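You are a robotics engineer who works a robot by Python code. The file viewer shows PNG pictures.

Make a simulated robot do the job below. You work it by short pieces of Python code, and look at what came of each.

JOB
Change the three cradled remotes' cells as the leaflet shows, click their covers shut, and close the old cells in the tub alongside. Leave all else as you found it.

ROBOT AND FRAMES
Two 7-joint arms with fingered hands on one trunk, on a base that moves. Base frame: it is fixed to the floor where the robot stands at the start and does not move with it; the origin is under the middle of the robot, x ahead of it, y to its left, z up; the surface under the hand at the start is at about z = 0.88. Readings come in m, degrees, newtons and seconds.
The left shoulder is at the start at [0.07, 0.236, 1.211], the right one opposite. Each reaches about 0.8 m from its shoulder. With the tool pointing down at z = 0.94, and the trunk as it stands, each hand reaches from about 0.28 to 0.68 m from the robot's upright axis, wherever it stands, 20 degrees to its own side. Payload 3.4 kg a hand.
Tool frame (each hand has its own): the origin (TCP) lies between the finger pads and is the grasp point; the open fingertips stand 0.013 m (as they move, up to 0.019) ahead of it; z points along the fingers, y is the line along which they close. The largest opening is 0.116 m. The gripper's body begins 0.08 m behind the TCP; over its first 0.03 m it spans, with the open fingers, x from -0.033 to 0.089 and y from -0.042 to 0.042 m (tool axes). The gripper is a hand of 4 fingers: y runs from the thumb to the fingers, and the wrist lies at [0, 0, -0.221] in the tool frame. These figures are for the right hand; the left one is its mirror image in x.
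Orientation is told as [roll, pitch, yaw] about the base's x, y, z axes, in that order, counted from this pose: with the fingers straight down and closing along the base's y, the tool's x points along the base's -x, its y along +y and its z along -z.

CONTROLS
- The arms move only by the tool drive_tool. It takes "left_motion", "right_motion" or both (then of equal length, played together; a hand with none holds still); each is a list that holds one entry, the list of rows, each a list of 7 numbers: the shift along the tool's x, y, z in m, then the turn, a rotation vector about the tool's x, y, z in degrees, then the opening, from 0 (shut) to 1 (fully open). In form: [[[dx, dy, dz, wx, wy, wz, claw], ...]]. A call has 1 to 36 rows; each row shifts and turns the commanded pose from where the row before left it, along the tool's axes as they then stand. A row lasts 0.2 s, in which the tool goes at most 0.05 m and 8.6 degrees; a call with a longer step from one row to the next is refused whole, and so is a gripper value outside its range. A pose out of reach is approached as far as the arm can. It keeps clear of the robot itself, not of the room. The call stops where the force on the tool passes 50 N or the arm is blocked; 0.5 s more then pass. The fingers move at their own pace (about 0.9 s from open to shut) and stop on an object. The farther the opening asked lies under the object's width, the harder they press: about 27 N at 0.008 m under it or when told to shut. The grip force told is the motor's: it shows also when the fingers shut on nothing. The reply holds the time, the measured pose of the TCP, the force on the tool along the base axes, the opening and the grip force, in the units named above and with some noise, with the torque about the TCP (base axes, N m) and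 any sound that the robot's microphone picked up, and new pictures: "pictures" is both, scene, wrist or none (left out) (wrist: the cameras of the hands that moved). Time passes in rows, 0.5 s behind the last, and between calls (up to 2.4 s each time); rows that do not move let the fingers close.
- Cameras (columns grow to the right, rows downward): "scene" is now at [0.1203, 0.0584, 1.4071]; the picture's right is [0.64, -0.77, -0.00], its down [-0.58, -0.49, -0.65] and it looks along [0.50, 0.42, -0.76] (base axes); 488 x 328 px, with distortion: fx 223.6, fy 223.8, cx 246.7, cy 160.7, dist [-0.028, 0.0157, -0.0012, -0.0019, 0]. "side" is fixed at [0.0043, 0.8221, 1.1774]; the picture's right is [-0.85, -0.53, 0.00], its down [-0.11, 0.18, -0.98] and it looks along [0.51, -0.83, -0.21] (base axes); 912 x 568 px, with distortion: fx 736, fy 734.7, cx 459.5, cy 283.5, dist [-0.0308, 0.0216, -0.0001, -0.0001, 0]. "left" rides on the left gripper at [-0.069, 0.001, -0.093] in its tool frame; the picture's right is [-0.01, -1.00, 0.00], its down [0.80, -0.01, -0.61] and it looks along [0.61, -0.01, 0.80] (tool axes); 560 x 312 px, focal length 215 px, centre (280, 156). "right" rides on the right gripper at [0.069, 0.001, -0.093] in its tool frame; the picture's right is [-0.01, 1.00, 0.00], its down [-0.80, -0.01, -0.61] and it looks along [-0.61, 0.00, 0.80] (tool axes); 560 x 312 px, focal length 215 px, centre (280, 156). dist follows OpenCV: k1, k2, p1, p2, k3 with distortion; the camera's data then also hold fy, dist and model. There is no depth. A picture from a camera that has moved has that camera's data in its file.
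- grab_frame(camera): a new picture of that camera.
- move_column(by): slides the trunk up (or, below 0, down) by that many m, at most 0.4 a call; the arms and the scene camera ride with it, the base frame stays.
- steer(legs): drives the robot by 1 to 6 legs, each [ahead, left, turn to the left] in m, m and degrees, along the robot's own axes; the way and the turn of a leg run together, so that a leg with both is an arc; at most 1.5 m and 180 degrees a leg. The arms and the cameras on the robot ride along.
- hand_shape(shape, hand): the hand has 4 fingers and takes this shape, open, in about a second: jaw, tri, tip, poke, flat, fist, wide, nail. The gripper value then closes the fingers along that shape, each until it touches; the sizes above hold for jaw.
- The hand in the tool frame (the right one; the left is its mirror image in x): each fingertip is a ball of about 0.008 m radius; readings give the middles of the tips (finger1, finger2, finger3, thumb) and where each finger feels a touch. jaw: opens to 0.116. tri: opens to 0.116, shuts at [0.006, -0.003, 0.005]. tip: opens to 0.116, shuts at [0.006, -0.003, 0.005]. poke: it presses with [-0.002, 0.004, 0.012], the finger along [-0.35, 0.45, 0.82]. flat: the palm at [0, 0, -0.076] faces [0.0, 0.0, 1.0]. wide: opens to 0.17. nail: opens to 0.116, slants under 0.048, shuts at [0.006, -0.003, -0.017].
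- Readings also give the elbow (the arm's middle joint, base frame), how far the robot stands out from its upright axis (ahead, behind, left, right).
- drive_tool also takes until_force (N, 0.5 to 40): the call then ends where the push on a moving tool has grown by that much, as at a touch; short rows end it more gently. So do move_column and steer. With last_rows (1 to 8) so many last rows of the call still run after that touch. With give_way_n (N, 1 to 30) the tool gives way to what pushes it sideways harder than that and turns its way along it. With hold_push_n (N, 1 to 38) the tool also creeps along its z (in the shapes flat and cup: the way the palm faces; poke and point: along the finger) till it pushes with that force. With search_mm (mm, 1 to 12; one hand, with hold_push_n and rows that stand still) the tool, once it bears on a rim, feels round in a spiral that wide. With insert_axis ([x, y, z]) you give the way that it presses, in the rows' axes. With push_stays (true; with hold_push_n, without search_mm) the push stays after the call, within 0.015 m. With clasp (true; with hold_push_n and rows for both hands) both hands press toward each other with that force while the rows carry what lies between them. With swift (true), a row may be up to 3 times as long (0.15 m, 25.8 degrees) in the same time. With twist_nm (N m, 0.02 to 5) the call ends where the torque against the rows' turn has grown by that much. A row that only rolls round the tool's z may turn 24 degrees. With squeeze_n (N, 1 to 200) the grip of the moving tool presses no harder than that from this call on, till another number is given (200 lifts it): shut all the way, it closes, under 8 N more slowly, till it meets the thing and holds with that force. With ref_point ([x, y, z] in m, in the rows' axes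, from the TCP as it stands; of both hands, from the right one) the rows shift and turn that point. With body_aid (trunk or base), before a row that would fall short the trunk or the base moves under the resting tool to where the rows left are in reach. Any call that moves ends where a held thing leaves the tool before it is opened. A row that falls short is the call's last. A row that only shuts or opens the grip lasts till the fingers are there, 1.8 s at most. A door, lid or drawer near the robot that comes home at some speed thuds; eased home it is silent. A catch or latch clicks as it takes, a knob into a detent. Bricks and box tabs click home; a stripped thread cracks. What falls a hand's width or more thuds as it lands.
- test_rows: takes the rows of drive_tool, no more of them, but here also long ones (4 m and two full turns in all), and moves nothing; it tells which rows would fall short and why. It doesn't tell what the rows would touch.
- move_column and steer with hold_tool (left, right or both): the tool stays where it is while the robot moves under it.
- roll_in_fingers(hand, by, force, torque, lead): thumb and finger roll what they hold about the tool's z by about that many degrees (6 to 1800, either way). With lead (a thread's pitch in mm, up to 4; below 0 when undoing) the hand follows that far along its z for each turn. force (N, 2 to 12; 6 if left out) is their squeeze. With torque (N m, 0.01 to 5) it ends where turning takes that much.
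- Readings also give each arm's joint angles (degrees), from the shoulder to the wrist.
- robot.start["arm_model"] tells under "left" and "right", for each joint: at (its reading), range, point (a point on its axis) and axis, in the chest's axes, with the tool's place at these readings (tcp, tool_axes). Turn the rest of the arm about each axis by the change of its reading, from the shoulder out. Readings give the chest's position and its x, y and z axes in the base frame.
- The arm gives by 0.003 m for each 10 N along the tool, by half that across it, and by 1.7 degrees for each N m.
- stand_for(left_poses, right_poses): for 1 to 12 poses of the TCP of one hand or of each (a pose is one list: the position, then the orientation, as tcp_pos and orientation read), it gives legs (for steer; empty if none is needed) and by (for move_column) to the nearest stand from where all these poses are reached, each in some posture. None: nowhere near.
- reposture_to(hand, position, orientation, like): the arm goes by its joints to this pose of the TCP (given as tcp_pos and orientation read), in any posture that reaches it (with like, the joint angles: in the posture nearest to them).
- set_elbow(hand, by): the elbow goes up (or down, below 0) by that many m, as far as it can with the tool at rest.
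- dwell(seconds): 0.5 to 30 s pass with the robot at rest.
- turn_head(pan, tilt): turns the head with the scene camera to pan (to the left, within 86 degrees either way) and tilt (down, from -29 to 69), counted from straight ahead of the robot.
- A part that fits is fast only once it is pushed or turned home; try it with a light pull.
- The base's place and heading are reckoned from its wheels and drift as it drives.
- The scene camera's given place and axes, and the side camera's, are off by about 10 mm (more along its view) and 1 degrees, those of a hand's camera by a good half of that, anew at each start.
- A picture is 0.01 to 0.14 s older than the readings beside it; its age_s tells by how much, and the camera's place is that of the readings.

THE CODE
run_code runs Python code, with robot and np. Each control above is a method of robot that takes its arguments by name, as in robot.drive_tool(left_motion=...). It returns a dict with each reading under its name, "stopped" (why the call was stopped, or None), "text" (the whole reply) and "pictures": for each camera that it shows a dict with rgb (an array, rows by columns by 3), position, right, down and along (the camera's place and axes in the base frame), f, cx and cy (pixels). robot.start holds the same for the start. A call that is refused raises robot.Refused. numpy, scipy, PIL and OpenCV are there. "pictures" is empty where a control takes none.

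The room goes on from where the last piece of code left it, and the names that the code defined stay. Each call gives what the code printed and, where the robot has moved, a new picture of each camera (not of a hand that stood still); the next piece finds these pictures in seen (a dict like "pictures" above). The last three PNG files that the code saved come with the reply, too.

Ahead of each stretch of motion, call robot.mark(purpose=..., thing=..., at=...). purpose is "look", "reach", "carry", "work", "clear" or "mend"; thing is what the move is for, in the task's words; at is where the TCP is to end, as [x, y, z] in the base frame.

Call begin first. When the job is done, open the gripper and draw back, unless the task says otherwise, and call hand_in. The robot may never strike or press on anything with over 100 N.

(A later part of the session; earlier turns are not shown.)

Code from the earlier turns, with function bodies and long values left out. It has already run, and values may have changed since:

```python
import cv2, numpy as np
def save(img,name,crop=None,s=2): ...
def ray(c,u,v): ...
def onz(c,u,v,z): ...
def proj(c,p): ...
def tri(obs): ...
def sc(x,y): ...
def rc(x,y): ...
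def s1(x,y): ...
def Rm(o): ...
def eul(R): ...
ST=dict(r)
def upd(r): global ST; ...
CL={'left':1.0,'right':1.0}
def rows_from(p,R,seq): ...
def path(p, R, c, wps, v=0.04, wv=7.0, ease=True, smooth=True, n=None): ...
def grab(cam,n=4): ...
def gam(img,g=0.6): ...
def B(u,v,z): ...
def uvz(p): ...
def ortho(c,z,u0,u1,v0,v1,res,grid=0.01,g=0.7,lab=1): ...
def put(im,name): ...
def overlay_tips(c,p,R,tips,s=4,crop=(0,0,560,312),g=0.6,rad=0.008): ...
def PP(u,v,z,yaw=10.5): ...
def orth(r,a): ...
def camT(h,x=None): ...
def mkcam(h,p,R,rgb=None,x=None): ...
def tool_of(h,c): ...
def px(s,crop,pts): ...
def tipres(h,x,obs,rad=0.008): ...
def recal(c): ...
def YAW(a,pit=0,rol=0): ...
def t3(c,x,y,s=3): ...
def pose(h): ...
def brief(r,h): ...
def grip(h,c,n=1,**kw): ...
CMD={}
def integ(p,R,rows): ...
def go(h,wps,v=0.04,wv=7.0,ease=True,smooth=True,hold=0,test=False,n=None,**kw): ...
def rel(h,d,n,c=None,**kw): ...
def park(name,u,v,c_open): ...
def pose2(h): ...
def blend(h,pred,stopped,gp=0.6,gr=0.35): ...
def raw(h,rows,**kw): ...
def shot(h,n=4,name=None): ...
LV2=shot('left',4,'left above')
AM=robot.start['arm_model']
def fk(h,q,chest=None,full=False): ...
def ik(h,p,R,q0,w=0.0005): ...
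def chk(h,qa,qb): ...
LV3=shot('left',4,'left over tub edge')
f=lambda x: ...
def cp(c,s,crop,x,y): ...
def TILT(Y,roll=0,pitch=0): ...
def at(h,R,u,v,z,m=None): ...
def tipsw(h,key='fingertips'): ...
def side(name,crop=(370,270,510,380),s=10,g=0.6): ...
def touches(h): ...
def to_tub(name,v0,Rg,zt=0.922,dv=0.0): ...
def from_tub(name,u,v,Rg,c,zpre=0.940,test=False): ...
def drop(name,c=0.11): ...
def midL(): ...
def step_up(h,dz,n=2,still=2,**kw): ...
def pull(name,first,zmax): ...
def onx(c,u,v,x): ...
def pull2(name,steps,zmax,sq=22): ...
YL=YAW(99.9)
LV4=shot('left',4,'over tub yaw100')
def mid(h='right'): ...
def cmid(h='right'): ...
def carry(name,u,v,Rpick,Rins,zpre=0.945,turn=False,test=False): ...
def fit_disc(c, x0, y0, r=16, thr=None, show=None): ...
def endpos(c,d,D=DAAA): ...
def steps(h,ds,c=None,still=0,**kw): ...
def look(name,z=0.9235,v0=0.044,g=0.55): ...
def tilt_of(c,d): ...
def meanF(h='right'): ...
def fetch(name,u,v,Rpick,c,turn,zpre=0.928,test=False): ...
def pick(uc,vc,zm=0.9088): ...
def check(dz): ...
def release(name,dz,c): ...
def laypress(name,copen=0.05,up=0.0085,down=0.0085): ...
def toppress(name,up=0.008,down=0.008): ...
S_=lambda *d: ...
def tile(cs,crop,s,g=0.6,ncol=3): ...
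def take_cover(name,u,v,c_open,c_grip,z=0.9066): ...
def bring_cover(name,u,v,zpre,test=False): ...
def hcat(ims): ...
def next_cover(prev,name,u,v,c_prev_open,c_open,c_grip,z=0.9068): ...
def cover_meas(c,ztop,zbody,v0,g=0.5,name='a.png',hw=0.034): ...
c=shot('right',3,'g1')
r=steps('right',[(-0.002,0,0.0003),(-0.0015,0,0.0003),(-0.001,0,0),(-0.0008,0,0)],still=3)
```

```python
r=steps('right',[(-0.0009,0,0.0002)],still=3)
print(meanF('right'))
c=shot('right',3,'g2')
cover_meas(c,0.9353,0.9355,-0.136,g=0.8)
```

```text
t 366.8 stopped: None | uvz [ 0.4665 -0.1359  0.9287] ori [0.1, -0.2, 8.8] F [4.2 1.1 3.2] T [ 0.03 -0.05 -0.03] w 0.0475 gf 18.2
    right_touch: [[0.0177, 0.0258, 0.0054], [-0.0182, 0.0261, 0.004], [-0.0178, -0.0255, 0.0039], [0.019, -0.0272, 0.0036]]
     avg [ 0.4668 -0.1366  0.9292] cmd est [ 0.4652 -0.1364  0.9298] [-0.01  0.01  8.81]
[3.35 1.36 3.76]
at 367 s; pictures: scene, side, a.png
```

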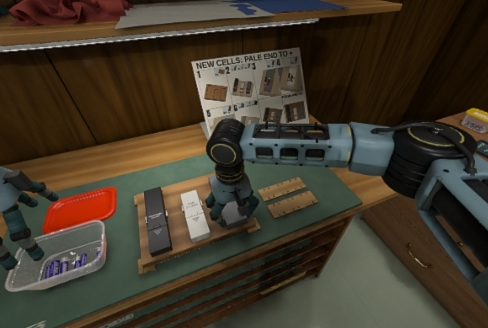

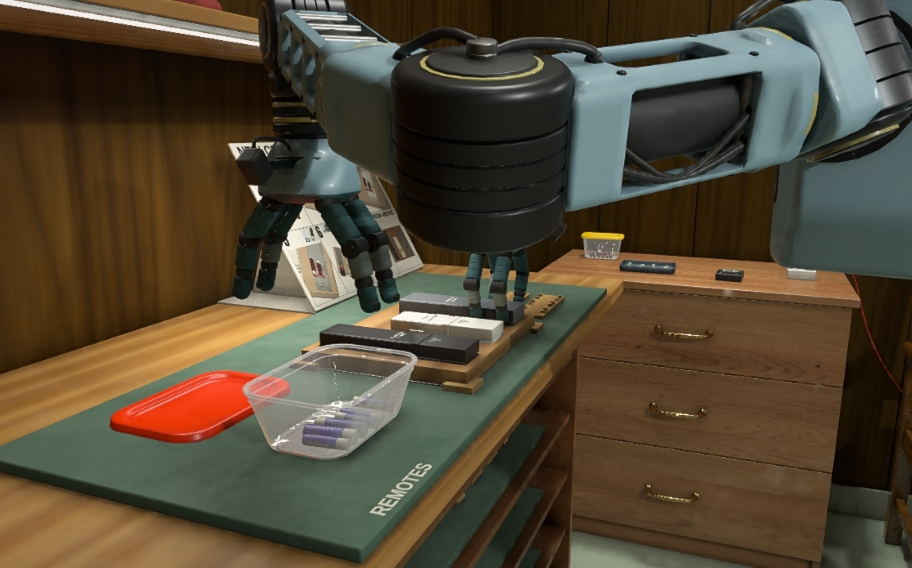

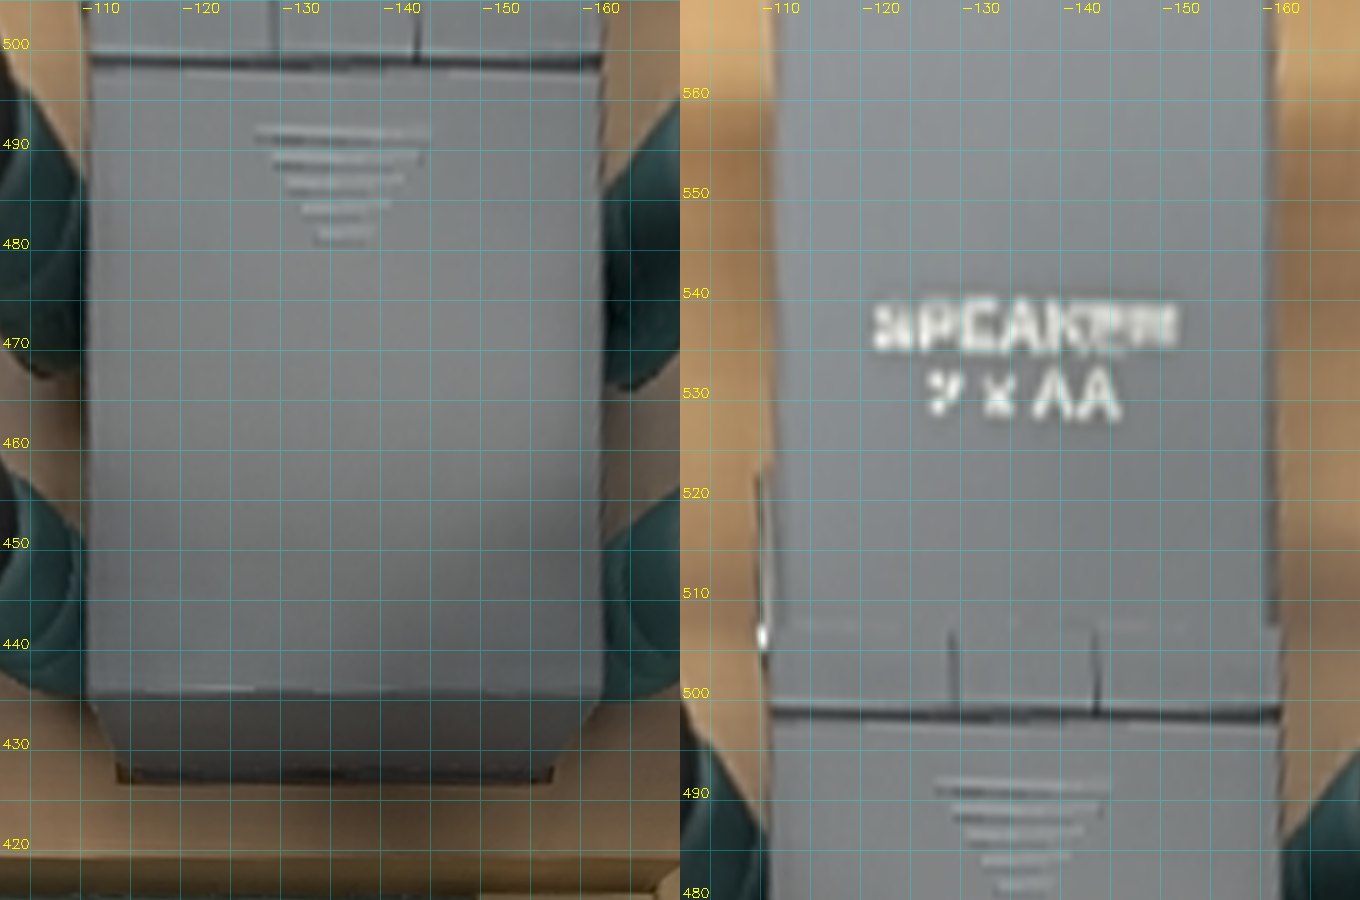

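```python
LV5=shot('left',4,'lv5')
S5=grab('scene',4); SD5=grab('side',4)
save(gam(LV5['rgb'],0.8),'a.png',2) if False else None
print(LV5.keys(), LV5['position'])
```

```text
dict_keys(['position', 'right', 'down', 'along', 'f', 'cx', 'cy', 'rgb', 'p', 'R', 'h', 'camread', 'read', 'name', 'tips', 'cmd']) [0.4537 0.3961 1.1205]
at 367 s; pictures: none, as the robot has not moved
```

```python
from PIL import Image
Image.fromarray(cv2.resize(gam(LV5,0.7),None,fx=2.6,fy=2.6,interpolation=cv2.INTER_CUBIC)).save('a.png')
im=cv2.resize(gam(SD5,0.7)[330:480,90:440],None,fx=4.4,fy=4.4,interpolation=cv2.INTER_CUBIC); Image.fromarray(im).save('b.png')
im=cv2.resize(gam(S5,0.7)[170:305,0:135],None,fx=7,fy=7,interpolation=cv2.INTER_CUBIC); Image.fromarray(im).save('c.png')
```

```text
at 367 s; pictures: a.png, b.png, c.png
```

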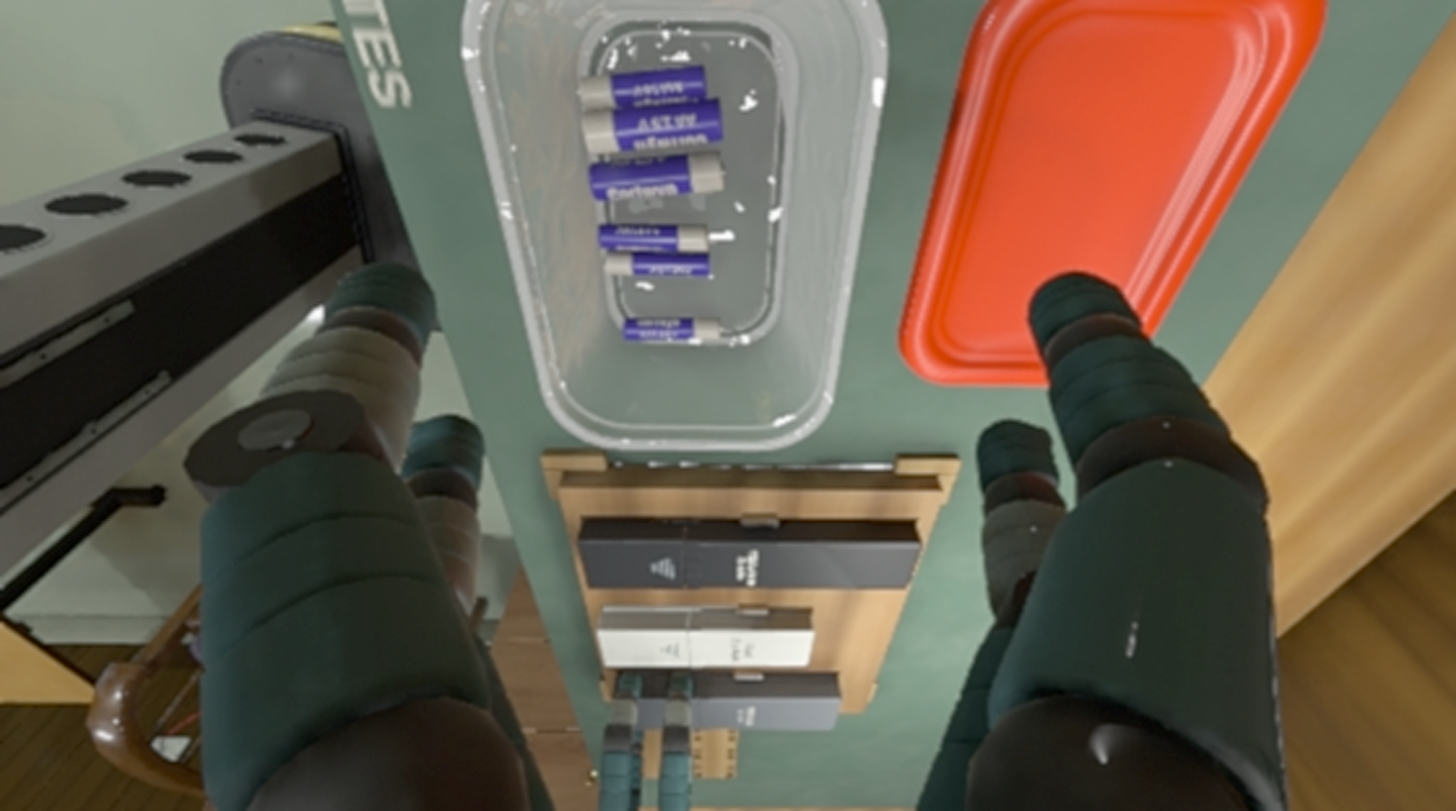

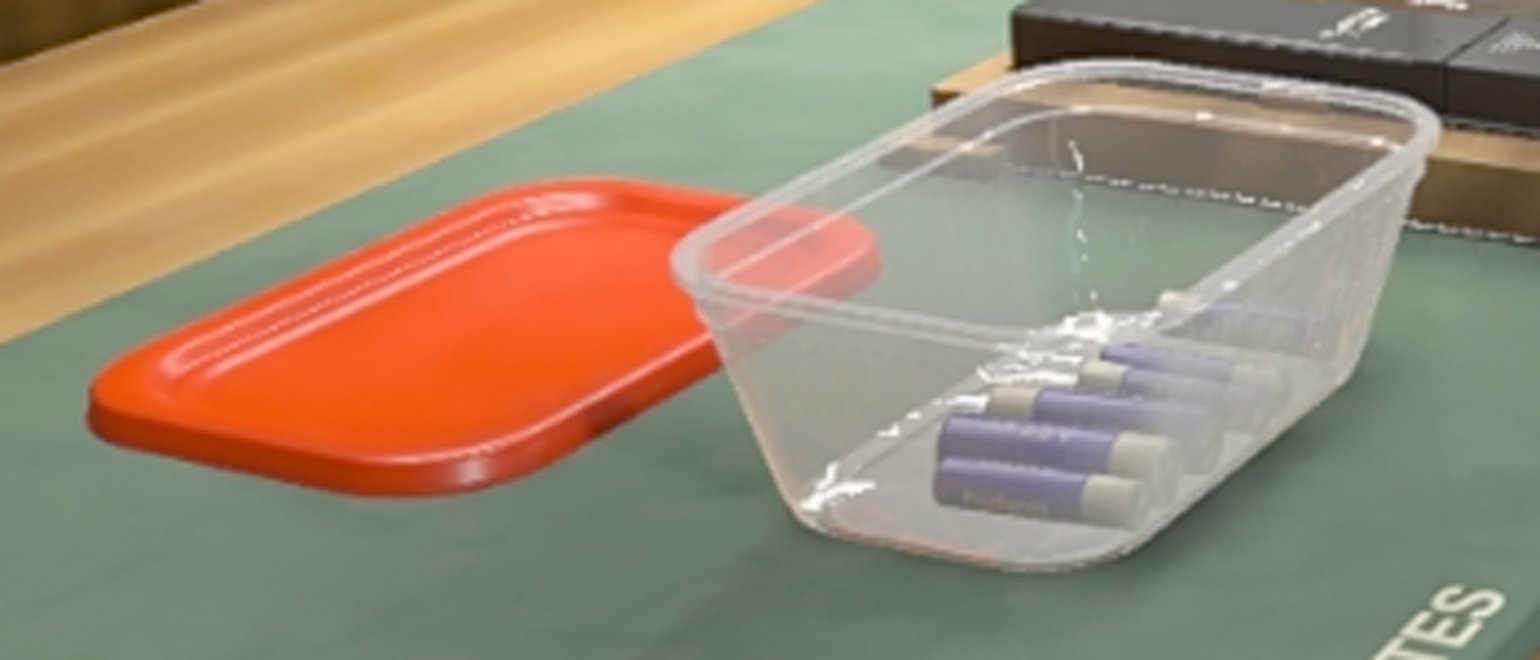

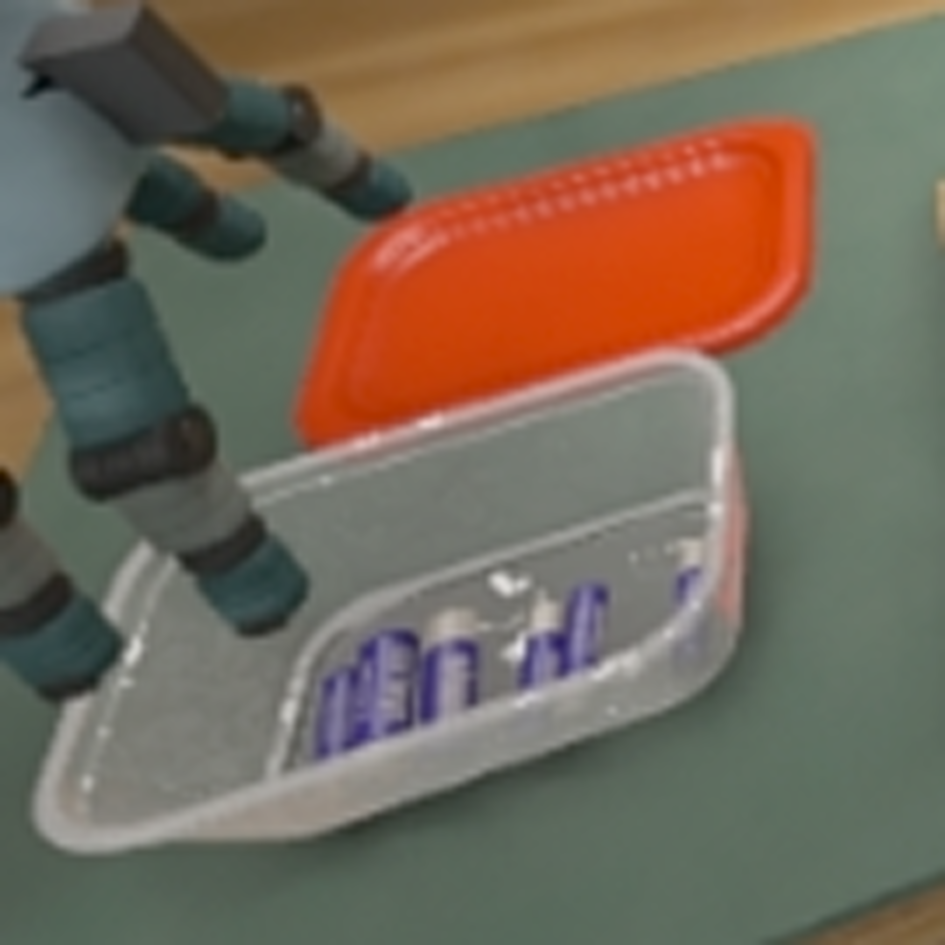

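```python
a=ortho(LV5,0.898,0.58,0.76,0.12,0.36,0.0003,0.01,0.8,2)
b=ortho(LV4,0.898,0.58,0.76,0.12,0.36,0.0003,0.01,0.8,2)
Image.fromarray(np.hstack([a,b])).save('a.png')
a=ortho(LV5,0.951,0.42,0.58,0.12,0.36,0.0003,0.01,0.8,2)
b=ortho(LV4,0.951,0.42,0.58,0.12,0.36,0.0003,0.01,0.8,2)
Image.fromarray(np.hstack([a,b])).save('b.png')
a=ortho(S5,0.898,0.58,0.76,0.12,0.36,0.0003,0.01,0.8,2)
b=ortho(SD5,0.898,0.58,0.76,0.12,0.36,0.0003,0.01,0.8,2)
Image.fromarray(np.hstack([a,b])).save('c.png')
for nm in ['LV2','LV3','LV4','LV5']:
    c=globals()[nm]; print(nm, uvz(c['position']), np.round(c['along'],2))
```

```text
LV2 [0.394  0.0978 1.1214] [ 0.61  0.11 -0.79]
LV3 [0.3893 0.1697 1.1422] [ 0.61  0.11 -0.79]
LV4 [0.5154 0.3117 1.1205] [ 0.11 -0.61 -0.78]
LV5 [0.515  0.3122 1.1205] [ 0.11 -0.61 -0.78]
at 367 s; pictures: a.png, b.png, c.png
```

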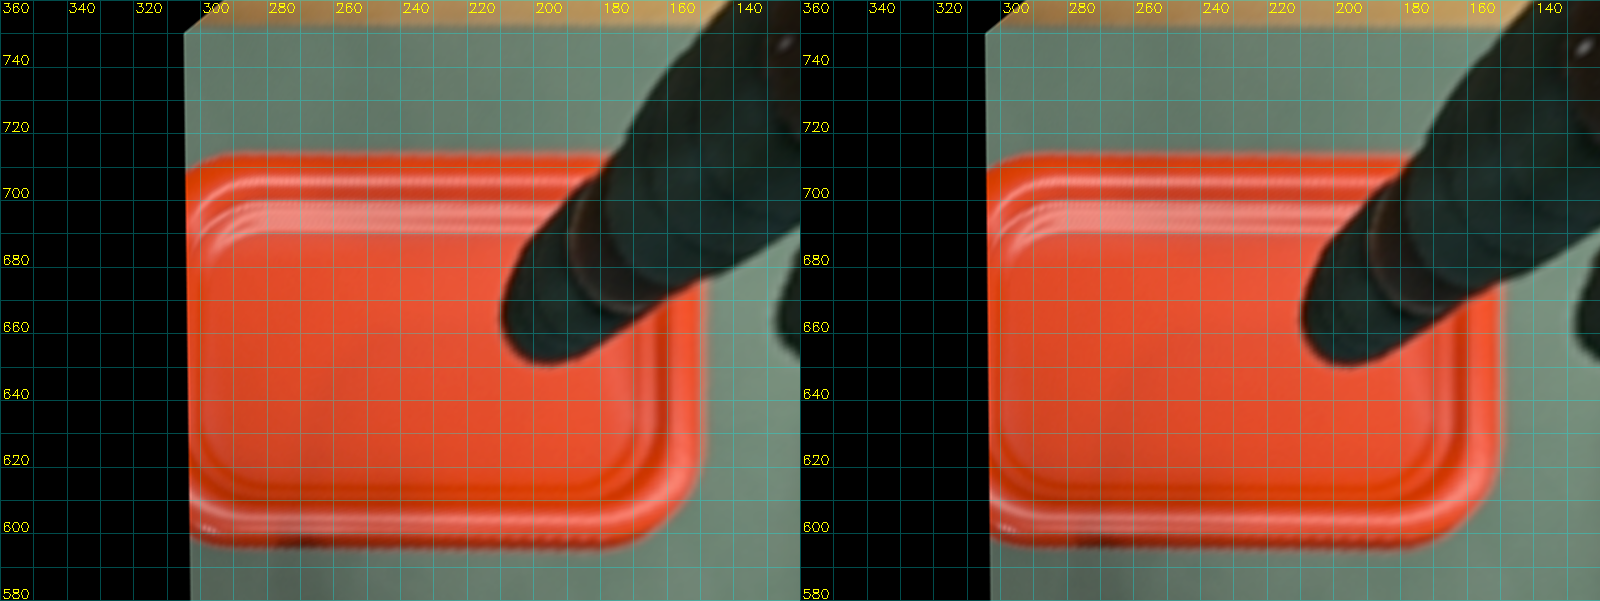

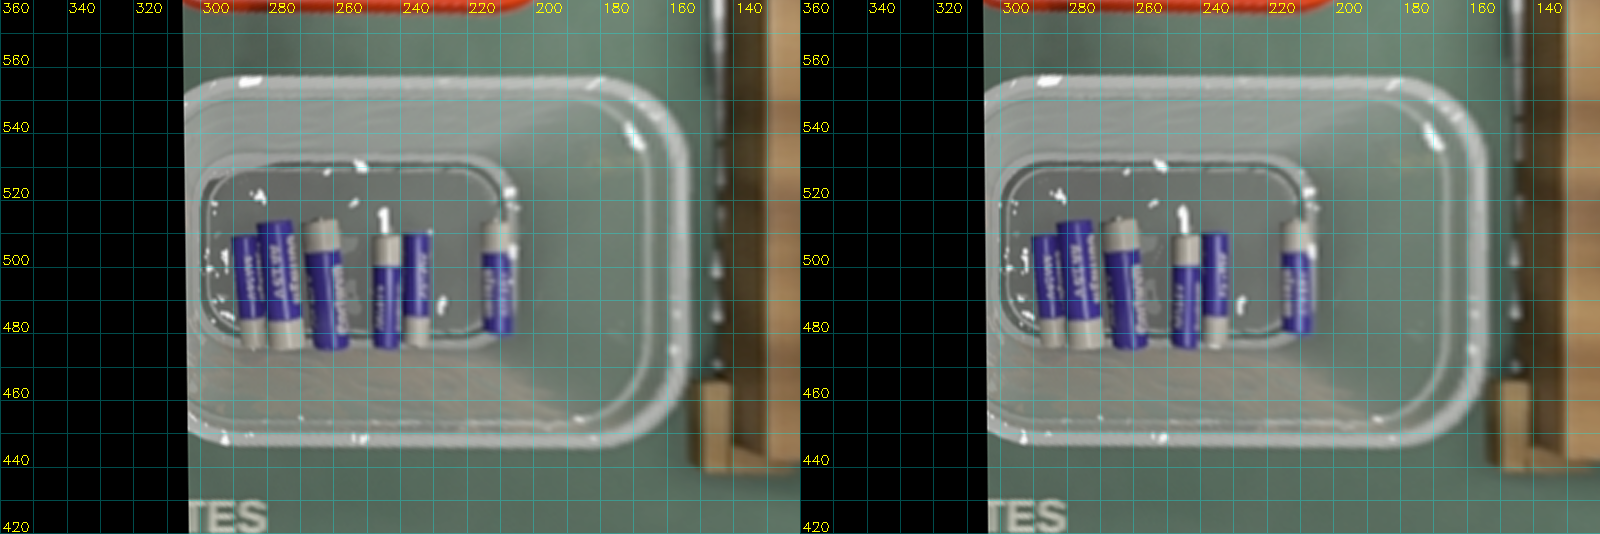

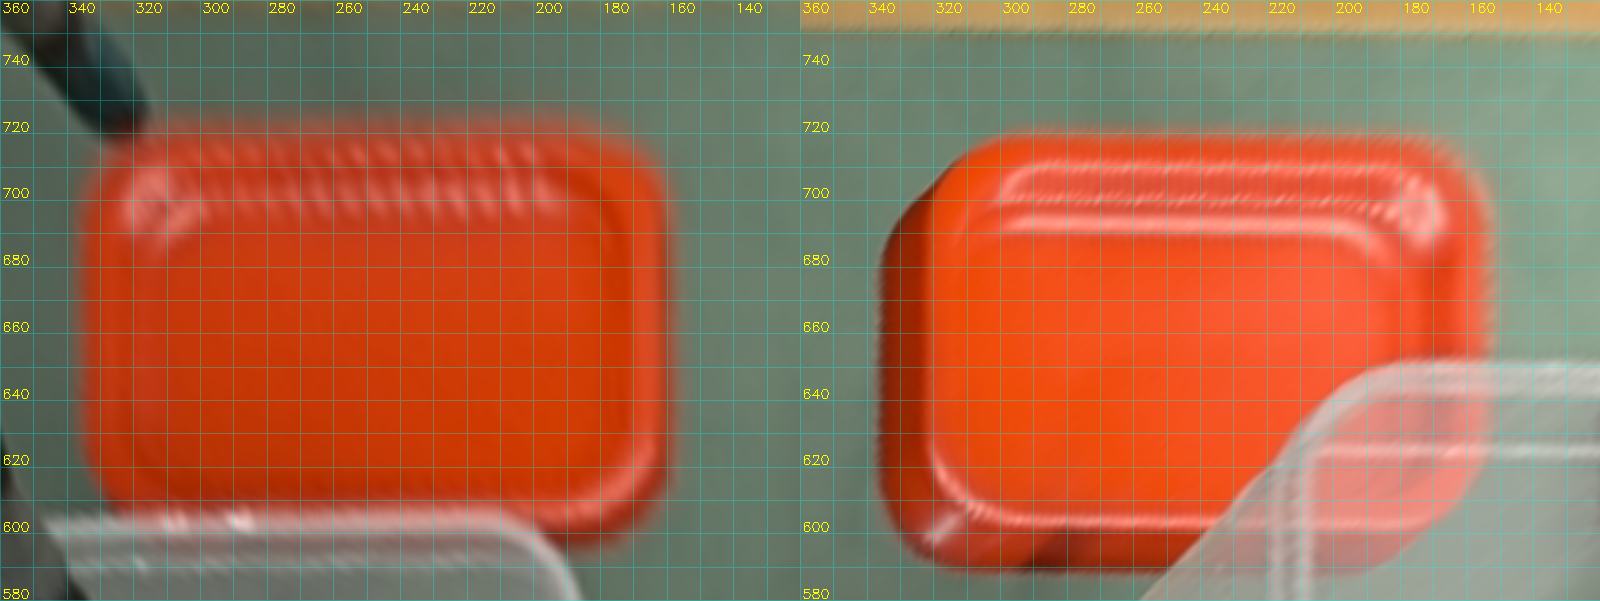

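```python
a=ortho(LV2,0.898,0.58,0.76,0.12,0.36,0.0003,0.01,0.8,2)
b=ortho(LV3,0.898,0.58,0.76,0.12,0.36,0.0003,0.01,0.8,2)
Image.fromarray(np.hstack([a,b])).save('a.png')
a=ortho(LV2,0.951,0.42,0.58,0.12,0.36,0.0003,0.01,0.8,2)
b=ortho(LV3,0.951,0.42,0.58,0.12,0.36,0.0003,0.01,0.8,2)
Image.fromarray(np.hstack([a,b])).save('b.png')
for yw in (99.9,):
    P=[[*B(0.6555,0.234,0.895),0,0,yw],[*B(0.6555,0.234,0.98),0,0,yw],[*B(0.5015,0.234,0.98),0,0,yw],[*B(0.5015,0.234,0.94),0,0,yw]]
    P=[[float(x) for x in p] for p in P]
    print(robot.stand_for(left_poses=P)['text'])
```

```text
legs: [[0.075, 0.075, 0.0]]
by: 0.0
at 367 s; pictures: scene, side, a.png, b.png
```

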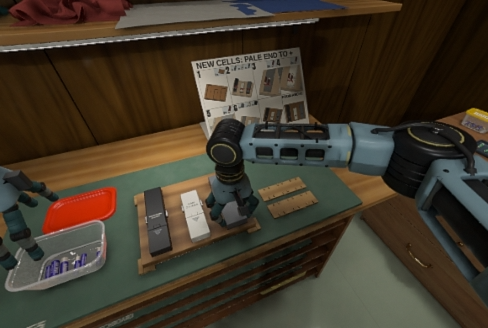

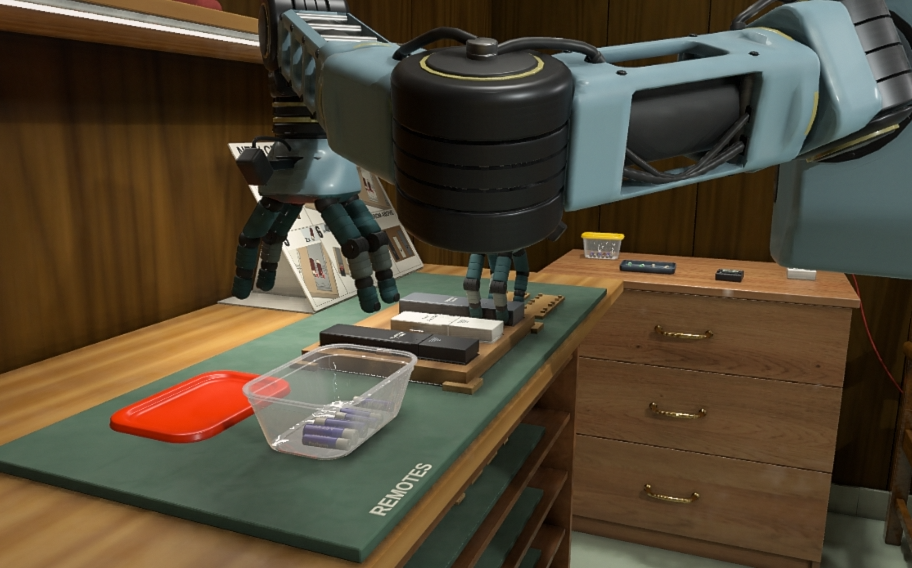

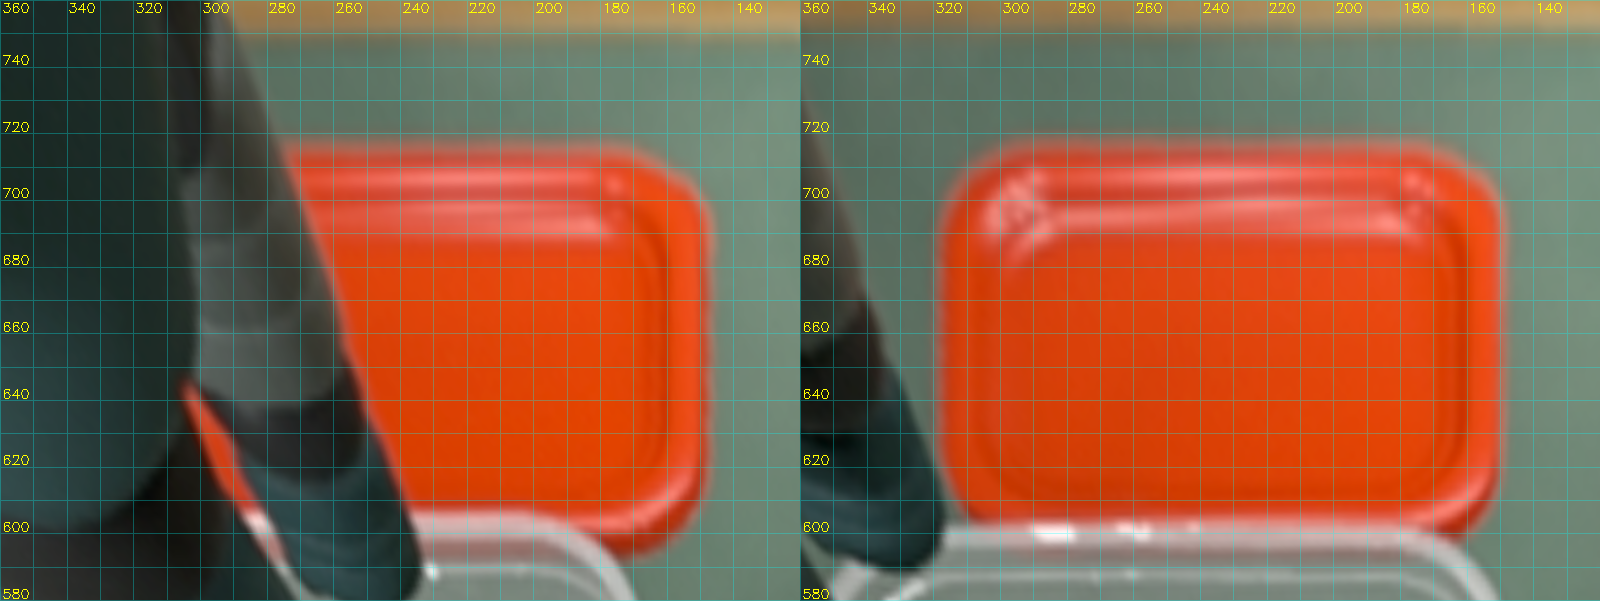

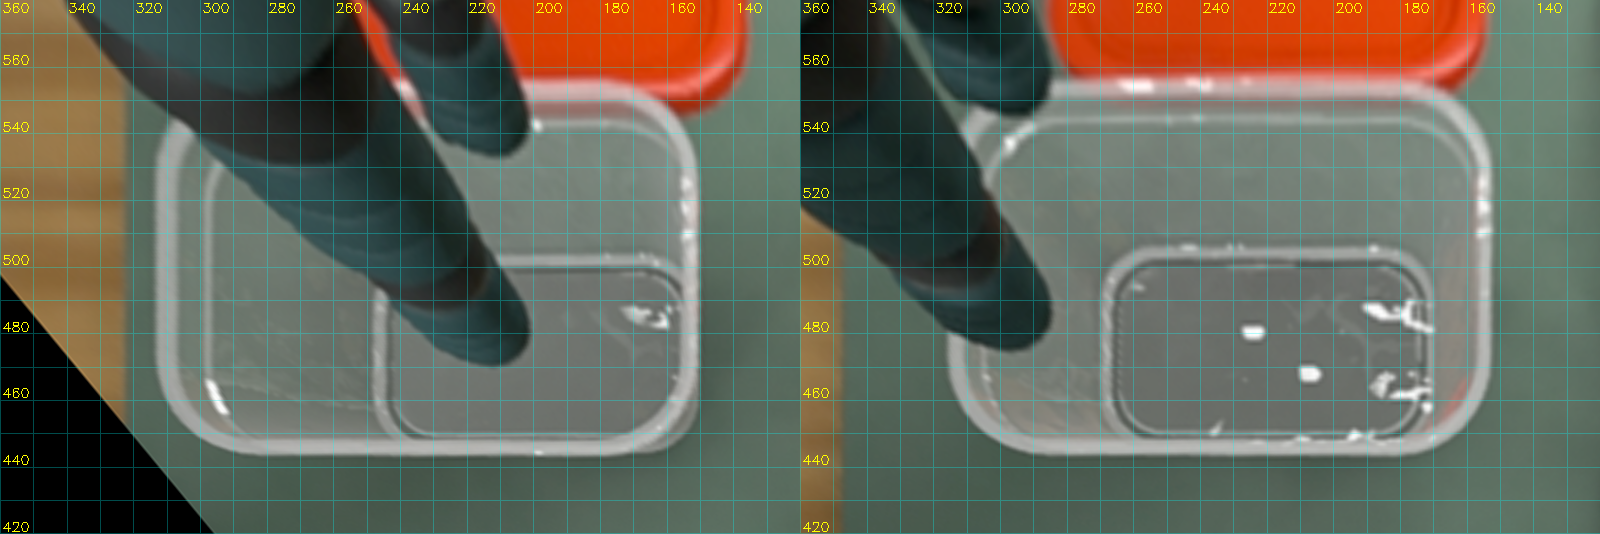

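```python
LIDC=np.array([0.656,0.233]); TUBC=np.array([0.5015,0.234])
t=go('left',[(B(0.60,0.235,1.02),YL,1.0),(B(*LIDC,0.97),YL,1.0),(B(*LIDC,0.895),YL,1.0)],test=True)
q0=np.array(ST['left_joint angles'])
print(AM['left']['range'])
for dz in (0,-0.05,-0.1,-0.15,0.05):
  for z in (0.895,0.97):
    ch=np.array(ST['chest position'])
    q,e=ik('left',B(*LIDC,z-dz),YL,q0); P,T,pts=fk('left',q,full=True)
    print(dz,z,q.round(0),round(e,3),(pts[3]+[0,0,dz]).round(3))
```

```text
7 rows every row is in reach
left fingertips at the last pose, as now bent (base frame): [[0.538, 0.349, 0.891], [0.544, 0.311, 0.89], [0.674, 0.334, 0.89], [0.668, 0.372, 0.891]]
[[-66.0, 170.0], [-23.0, 147.0], [-147.0, 147.0], [2.0, 144.0], [-164.0, 164.0], [-115.0, 115.0], [-172.0, 172.0]]
0 0.895 [  69.   33.  -64.   46. -112.   88.   19.] 0.0 [0.303 0.365 1.137]
0 0.97 [  76.   36.  -63.   51. -111.   97.   21.] 0.0 [0.304 0.375 1.165]
-0.05 0.895 [  73.   35.  -63.   50. -111.   94.   21.] 0.0 [0.303 0.373 1.105]
-0.05 0.97 [  81.   35.  -62.   51. -110.  102.   21.] 0.0 [0.308 0.374 1.136]
-0.1 0.895 [  78.   36.  -62.   51. -111.  100.   21.] 0.0 [0.306 0.375 1.075]
-0.1 0.97 [  87.   34.  -62.   47. -110.  107.   20.] 0.0 [0.313 0.367 1.111]
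-0.15 0.895 [  84.   35.  -62.   49. -110.  105.   21.] 0.0 [0.31  0.371 1.048]
-0.15 0.97 [  94.   30.  -63.   41. -111.  111.   17.] 0.0 [0.319 0.352 1.091]
0.05 0.895 [  66.   29.  -65.   38. -112.   82.   16.] 0.0 [0.306 0.348 1.171]
0.05 0.97 [  71.   34.  -64.   48. -112.   91.   20.] 0.0 [0.303 0.37  1.196]
at 367 s; pictures: scene, side
```

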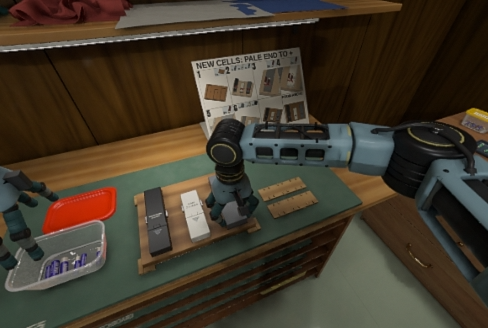

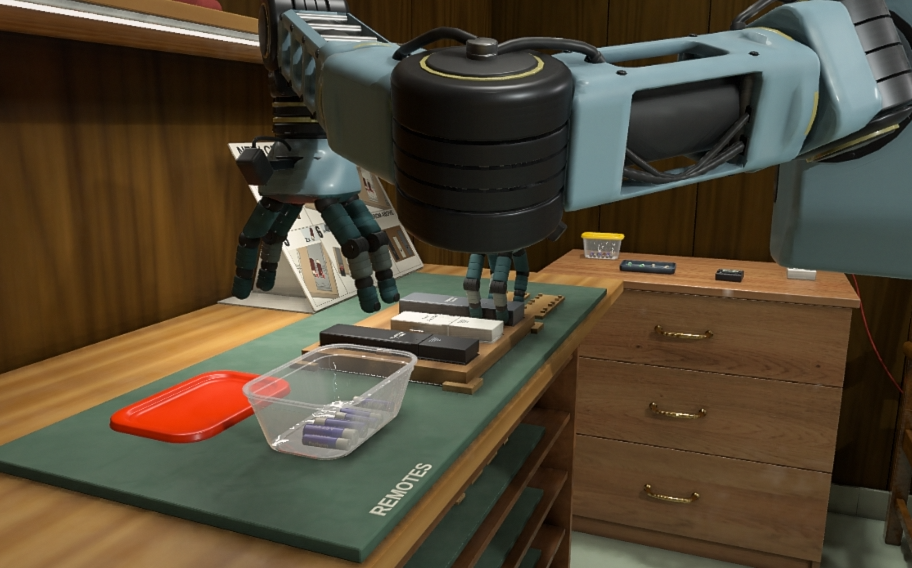

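```python
robot.mark(purpose="clear", thing="grey cover", at=[float(x) for x in B(0.42,-0.25,1.05)])
p,R=CMD['right']
raw('right',[[*(R.T@B(0.0012,0,0)),0,0,0,0.47],[0,0,0,0,0,0,0.57],[0,0,0,0,0,0,0.57]])
r=go('right',[(B(0.466,-0.1366,0.95),R,0.57,0.015),(B(0.464,-0.138,0.985),R,0.6,0.03),(B(0.42,-0.25,1.05),R,1.0)])
robot.mark(purpose="reach", thing="red lid of the tub", at=[float(x) for x in B(*LIDC,0.90)])
r=upd(robot.hand_shape(shape='wide',hand='left')); CL['left']=1.0
print(r['left_fingertips'],r['left_grip_width'],r['left_shape'])
```

```text
t 368.1 stopped: None | uvz [ 0.467  -0.1363  0.9275] ori [0.0, -0.1, 8.8] F [ 0.5 -1.  -0.2] T [-0.01 -0.04  0.01] w 0.0655 gf 0.1
     avg [ 0.4673 -0.1365  0.9282] cmd est [ 0.4668 -0.1364  0.9292] [-0.02 -0.    8.8 ]
t 370.1 stopped: None | uvz [ 0.4207 -0.25    1.0508] ori [0.1, -0.2, 8.8] F [-1.  -0.9  0.2] T [ 0.03 -0.01  0.03] w 0.1161 gf 0.0
     avg [ 0.4203 -0.2503  1.0517] cmd est [ 0.4202 -0.2502  1.0512] [ 0.02 -0.04  8.81]
[[-0.0195, 0.0939, -0.0131], [0.0194, 0.0944, -0.0124], [0.0187, -0.0924, -0.0126], [-0.0193, -0.0936, -0.013]] 0.1692 wide
at 371 s; pictures: scene, right, left, side
```

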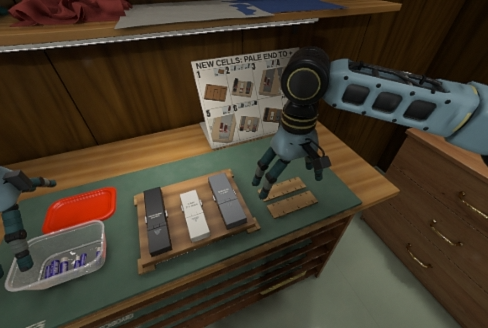

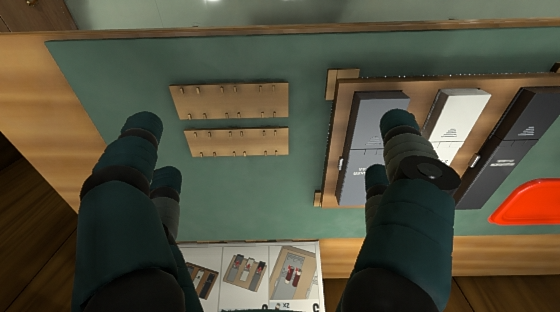

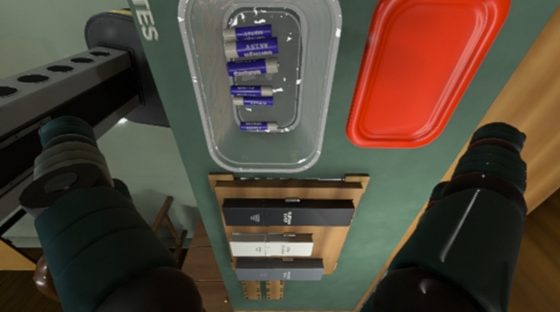

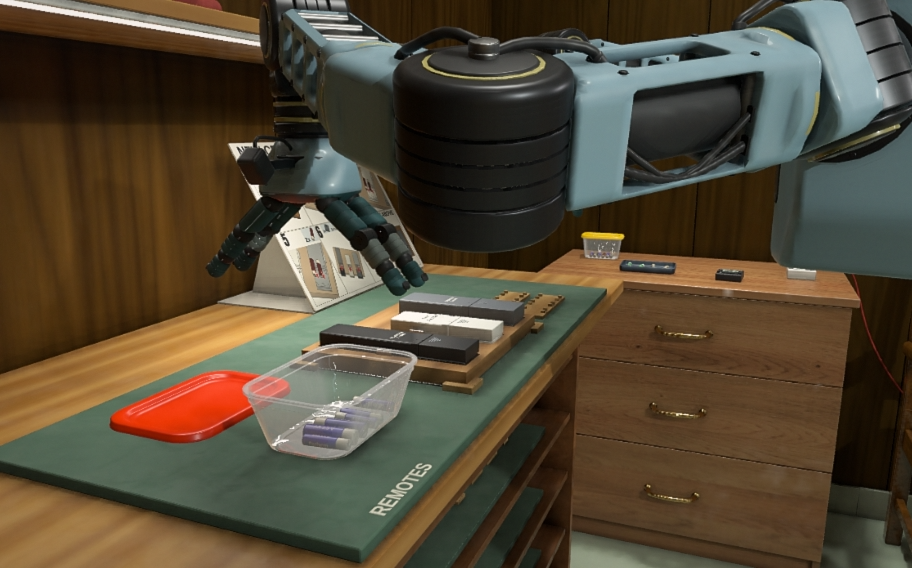

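```python
CMD['left']=pose2('left')
r=go('left',[(B(0.62,0.235,1.015),YL,0.86),(B(*LIDC,0.985),YL,0.80),(B(*LIDC,0.935),YL,0.79,0.025)])
print(r['left_fingertips'],r['left_grip_width'],r['left_joint angles'])
LV6=shot('left',4,'lv6')
a=ortho(LV6,0.899,0.56,0.75,0.12,0.33,0.0002,0.01,0.8,2)
Image.fromarray(a).save('a.png')
print([uvz(t) for t in tipsw('left')] if tipsw('left') is not None else None)
```

```text
t 373.0 stopped: None | uvz [0.6565 0.2323 0.9375] ori [0.1, 0.3, 100.0] F [ 0.6  0.1 -0.8] T [-0.01  0.01  0.02] w 0.1349 gf 0.0
     avg [0.6561 0.2323 0.9364] cmd est [0.6561 0.2325 0.936 ] [ 0.03  0.07 99.91]
[[-0.0193, 0.0747, -0.0009], [0.0185, 0.0757, -0.0001], [0.0186, -0.0754, -0.0013], [-0.0191, -0.0739, -0.0008]] 0.1349 [71.9, 35.3, -61.1, 50.8, -112.7, 94.1, 20.8]
[array([0.616 , 0.1479, 0.9373]), array([0.6086, 0.1108, 0.9367]), array([0.7574, 0.0848, 0.9377]), array([0.7624, 0.1222, 0.937 ])]
at 373 s; pictures: scene, left, side, a.png
```

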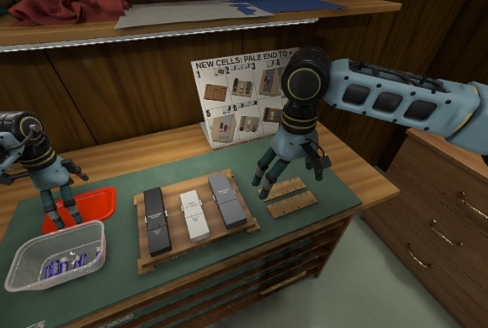

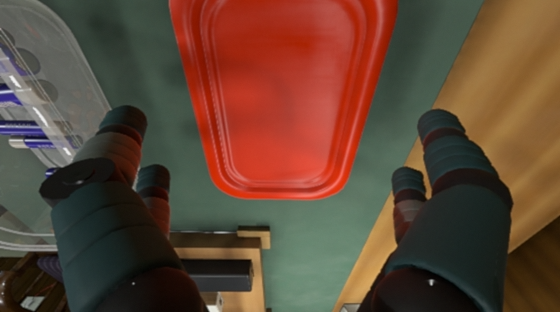

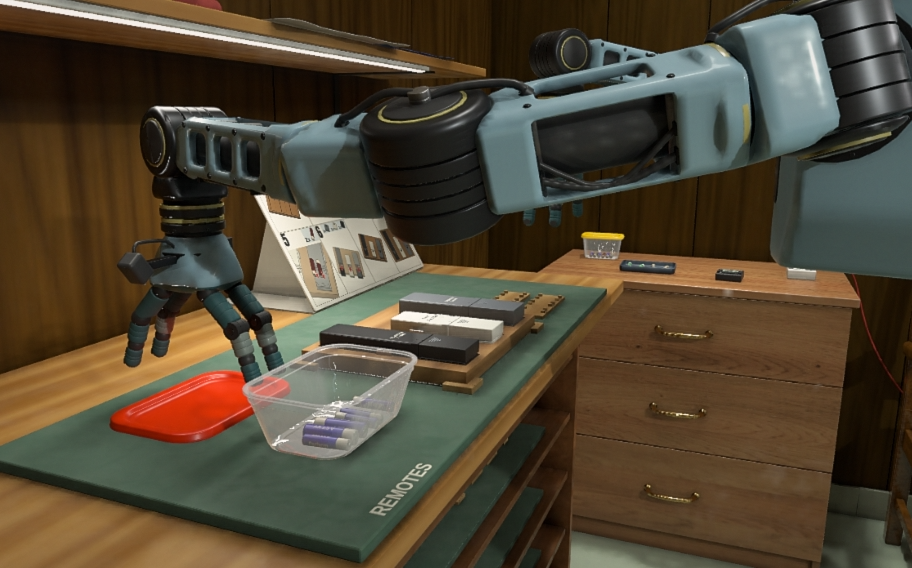

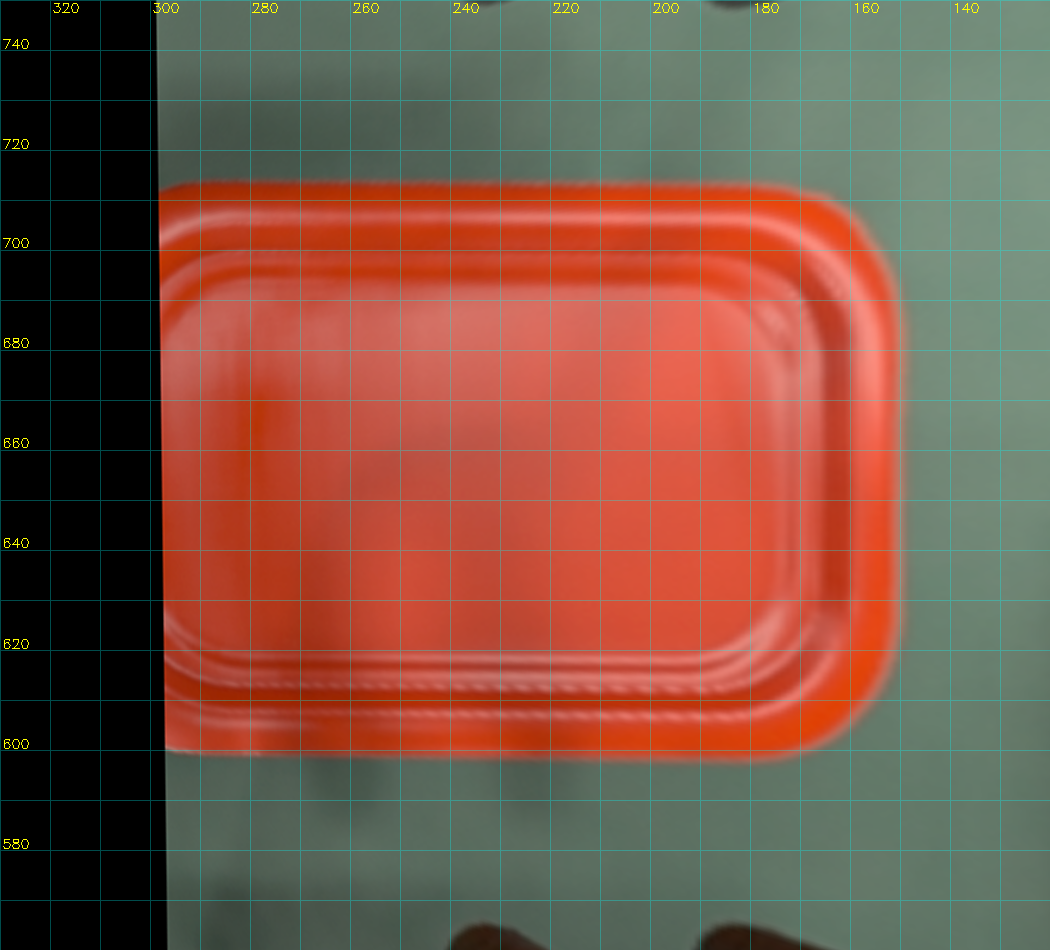

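```python
r=go('left',[(B(0.656,0.233,0.909),YL,0.725)],v=0.012)
print(r['left_fingertips'],r['left_grip_width'])
r=steps('left',[(0,0,-0.0015)]*6,until_force=2.5)
print(r['left_fingertips'],r['left_grip_width'],r.get('left_touch'))
LV7=shot('left',3,'lv7')
Image.fromarray(ortho(LV7,0.899,0.56,0.75,0.12,0.33,0.0002,0.01,0.8,2)).save('a.png')
c=grab('side',3); Image.fromarray(cv2.resize(gam(c,0.7)[330:480,90:340],None,fx=5,fy=5,interpolation=cv2.INTER_CUBIC)).save('b.png')
```

```text
t 374.4 stopped: None | uvz [0.6545 0.2336 0.9114] ori [0.1, 0.3, 100.0] F [ 0.2  0.2 -0.2] T [-0.   -0.01  0.01] w 0.1217 gf 0.1
     avg [0.6542 0.2342 0.9109] cmd est [0.6553 0.2335 0.9098] [ 0.02  0.07 99.92]
[[-0.0188, 0.0687, 0.0034], [0.0193, 0.0689, 0.0031], [0.0184, -0.0692, 0.0033], [-0.019, -0.0704, 0.0026]] 0.1217
t 376.4 stopped: stopped in row 6 (left hand): the force on the tool changed by as much as was asked; the commanded pose now lies on the row's line, as far along as the tool got | uvz [0.6558 0.2331 0.9011] ori [0.0, 0.3, 100.0] F [0.6 0.5 0.7] T [-0.03 -0.01  0.02] w 0.1234 gf 0.1
    left_touch: [-, -, -, [-0.0186, -0.0702, 0.0095]]
    stopped in row 6 (left hand): the force on the tool changed by as much as was asked; the commanded pose now lies on the row's line, as far along as the tool got
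     avg [0.6558 0.2333 0.9017] cmd est [0.6558 0.2333 0.9017] [-0.01  0.11 99.94]
[[-0.0184, 0.07, 0.0015], [0.0184, 0.0697, 0.0034], [0.0188, -0.0698, 0.0019], [-0.019, -0.0704, 0.0026]] 0.1234 [None, None, None, [-0.0186, -0.0702, 0.0095]]
at 376 s; pictures: scene, left, side, a.png, b.png
```

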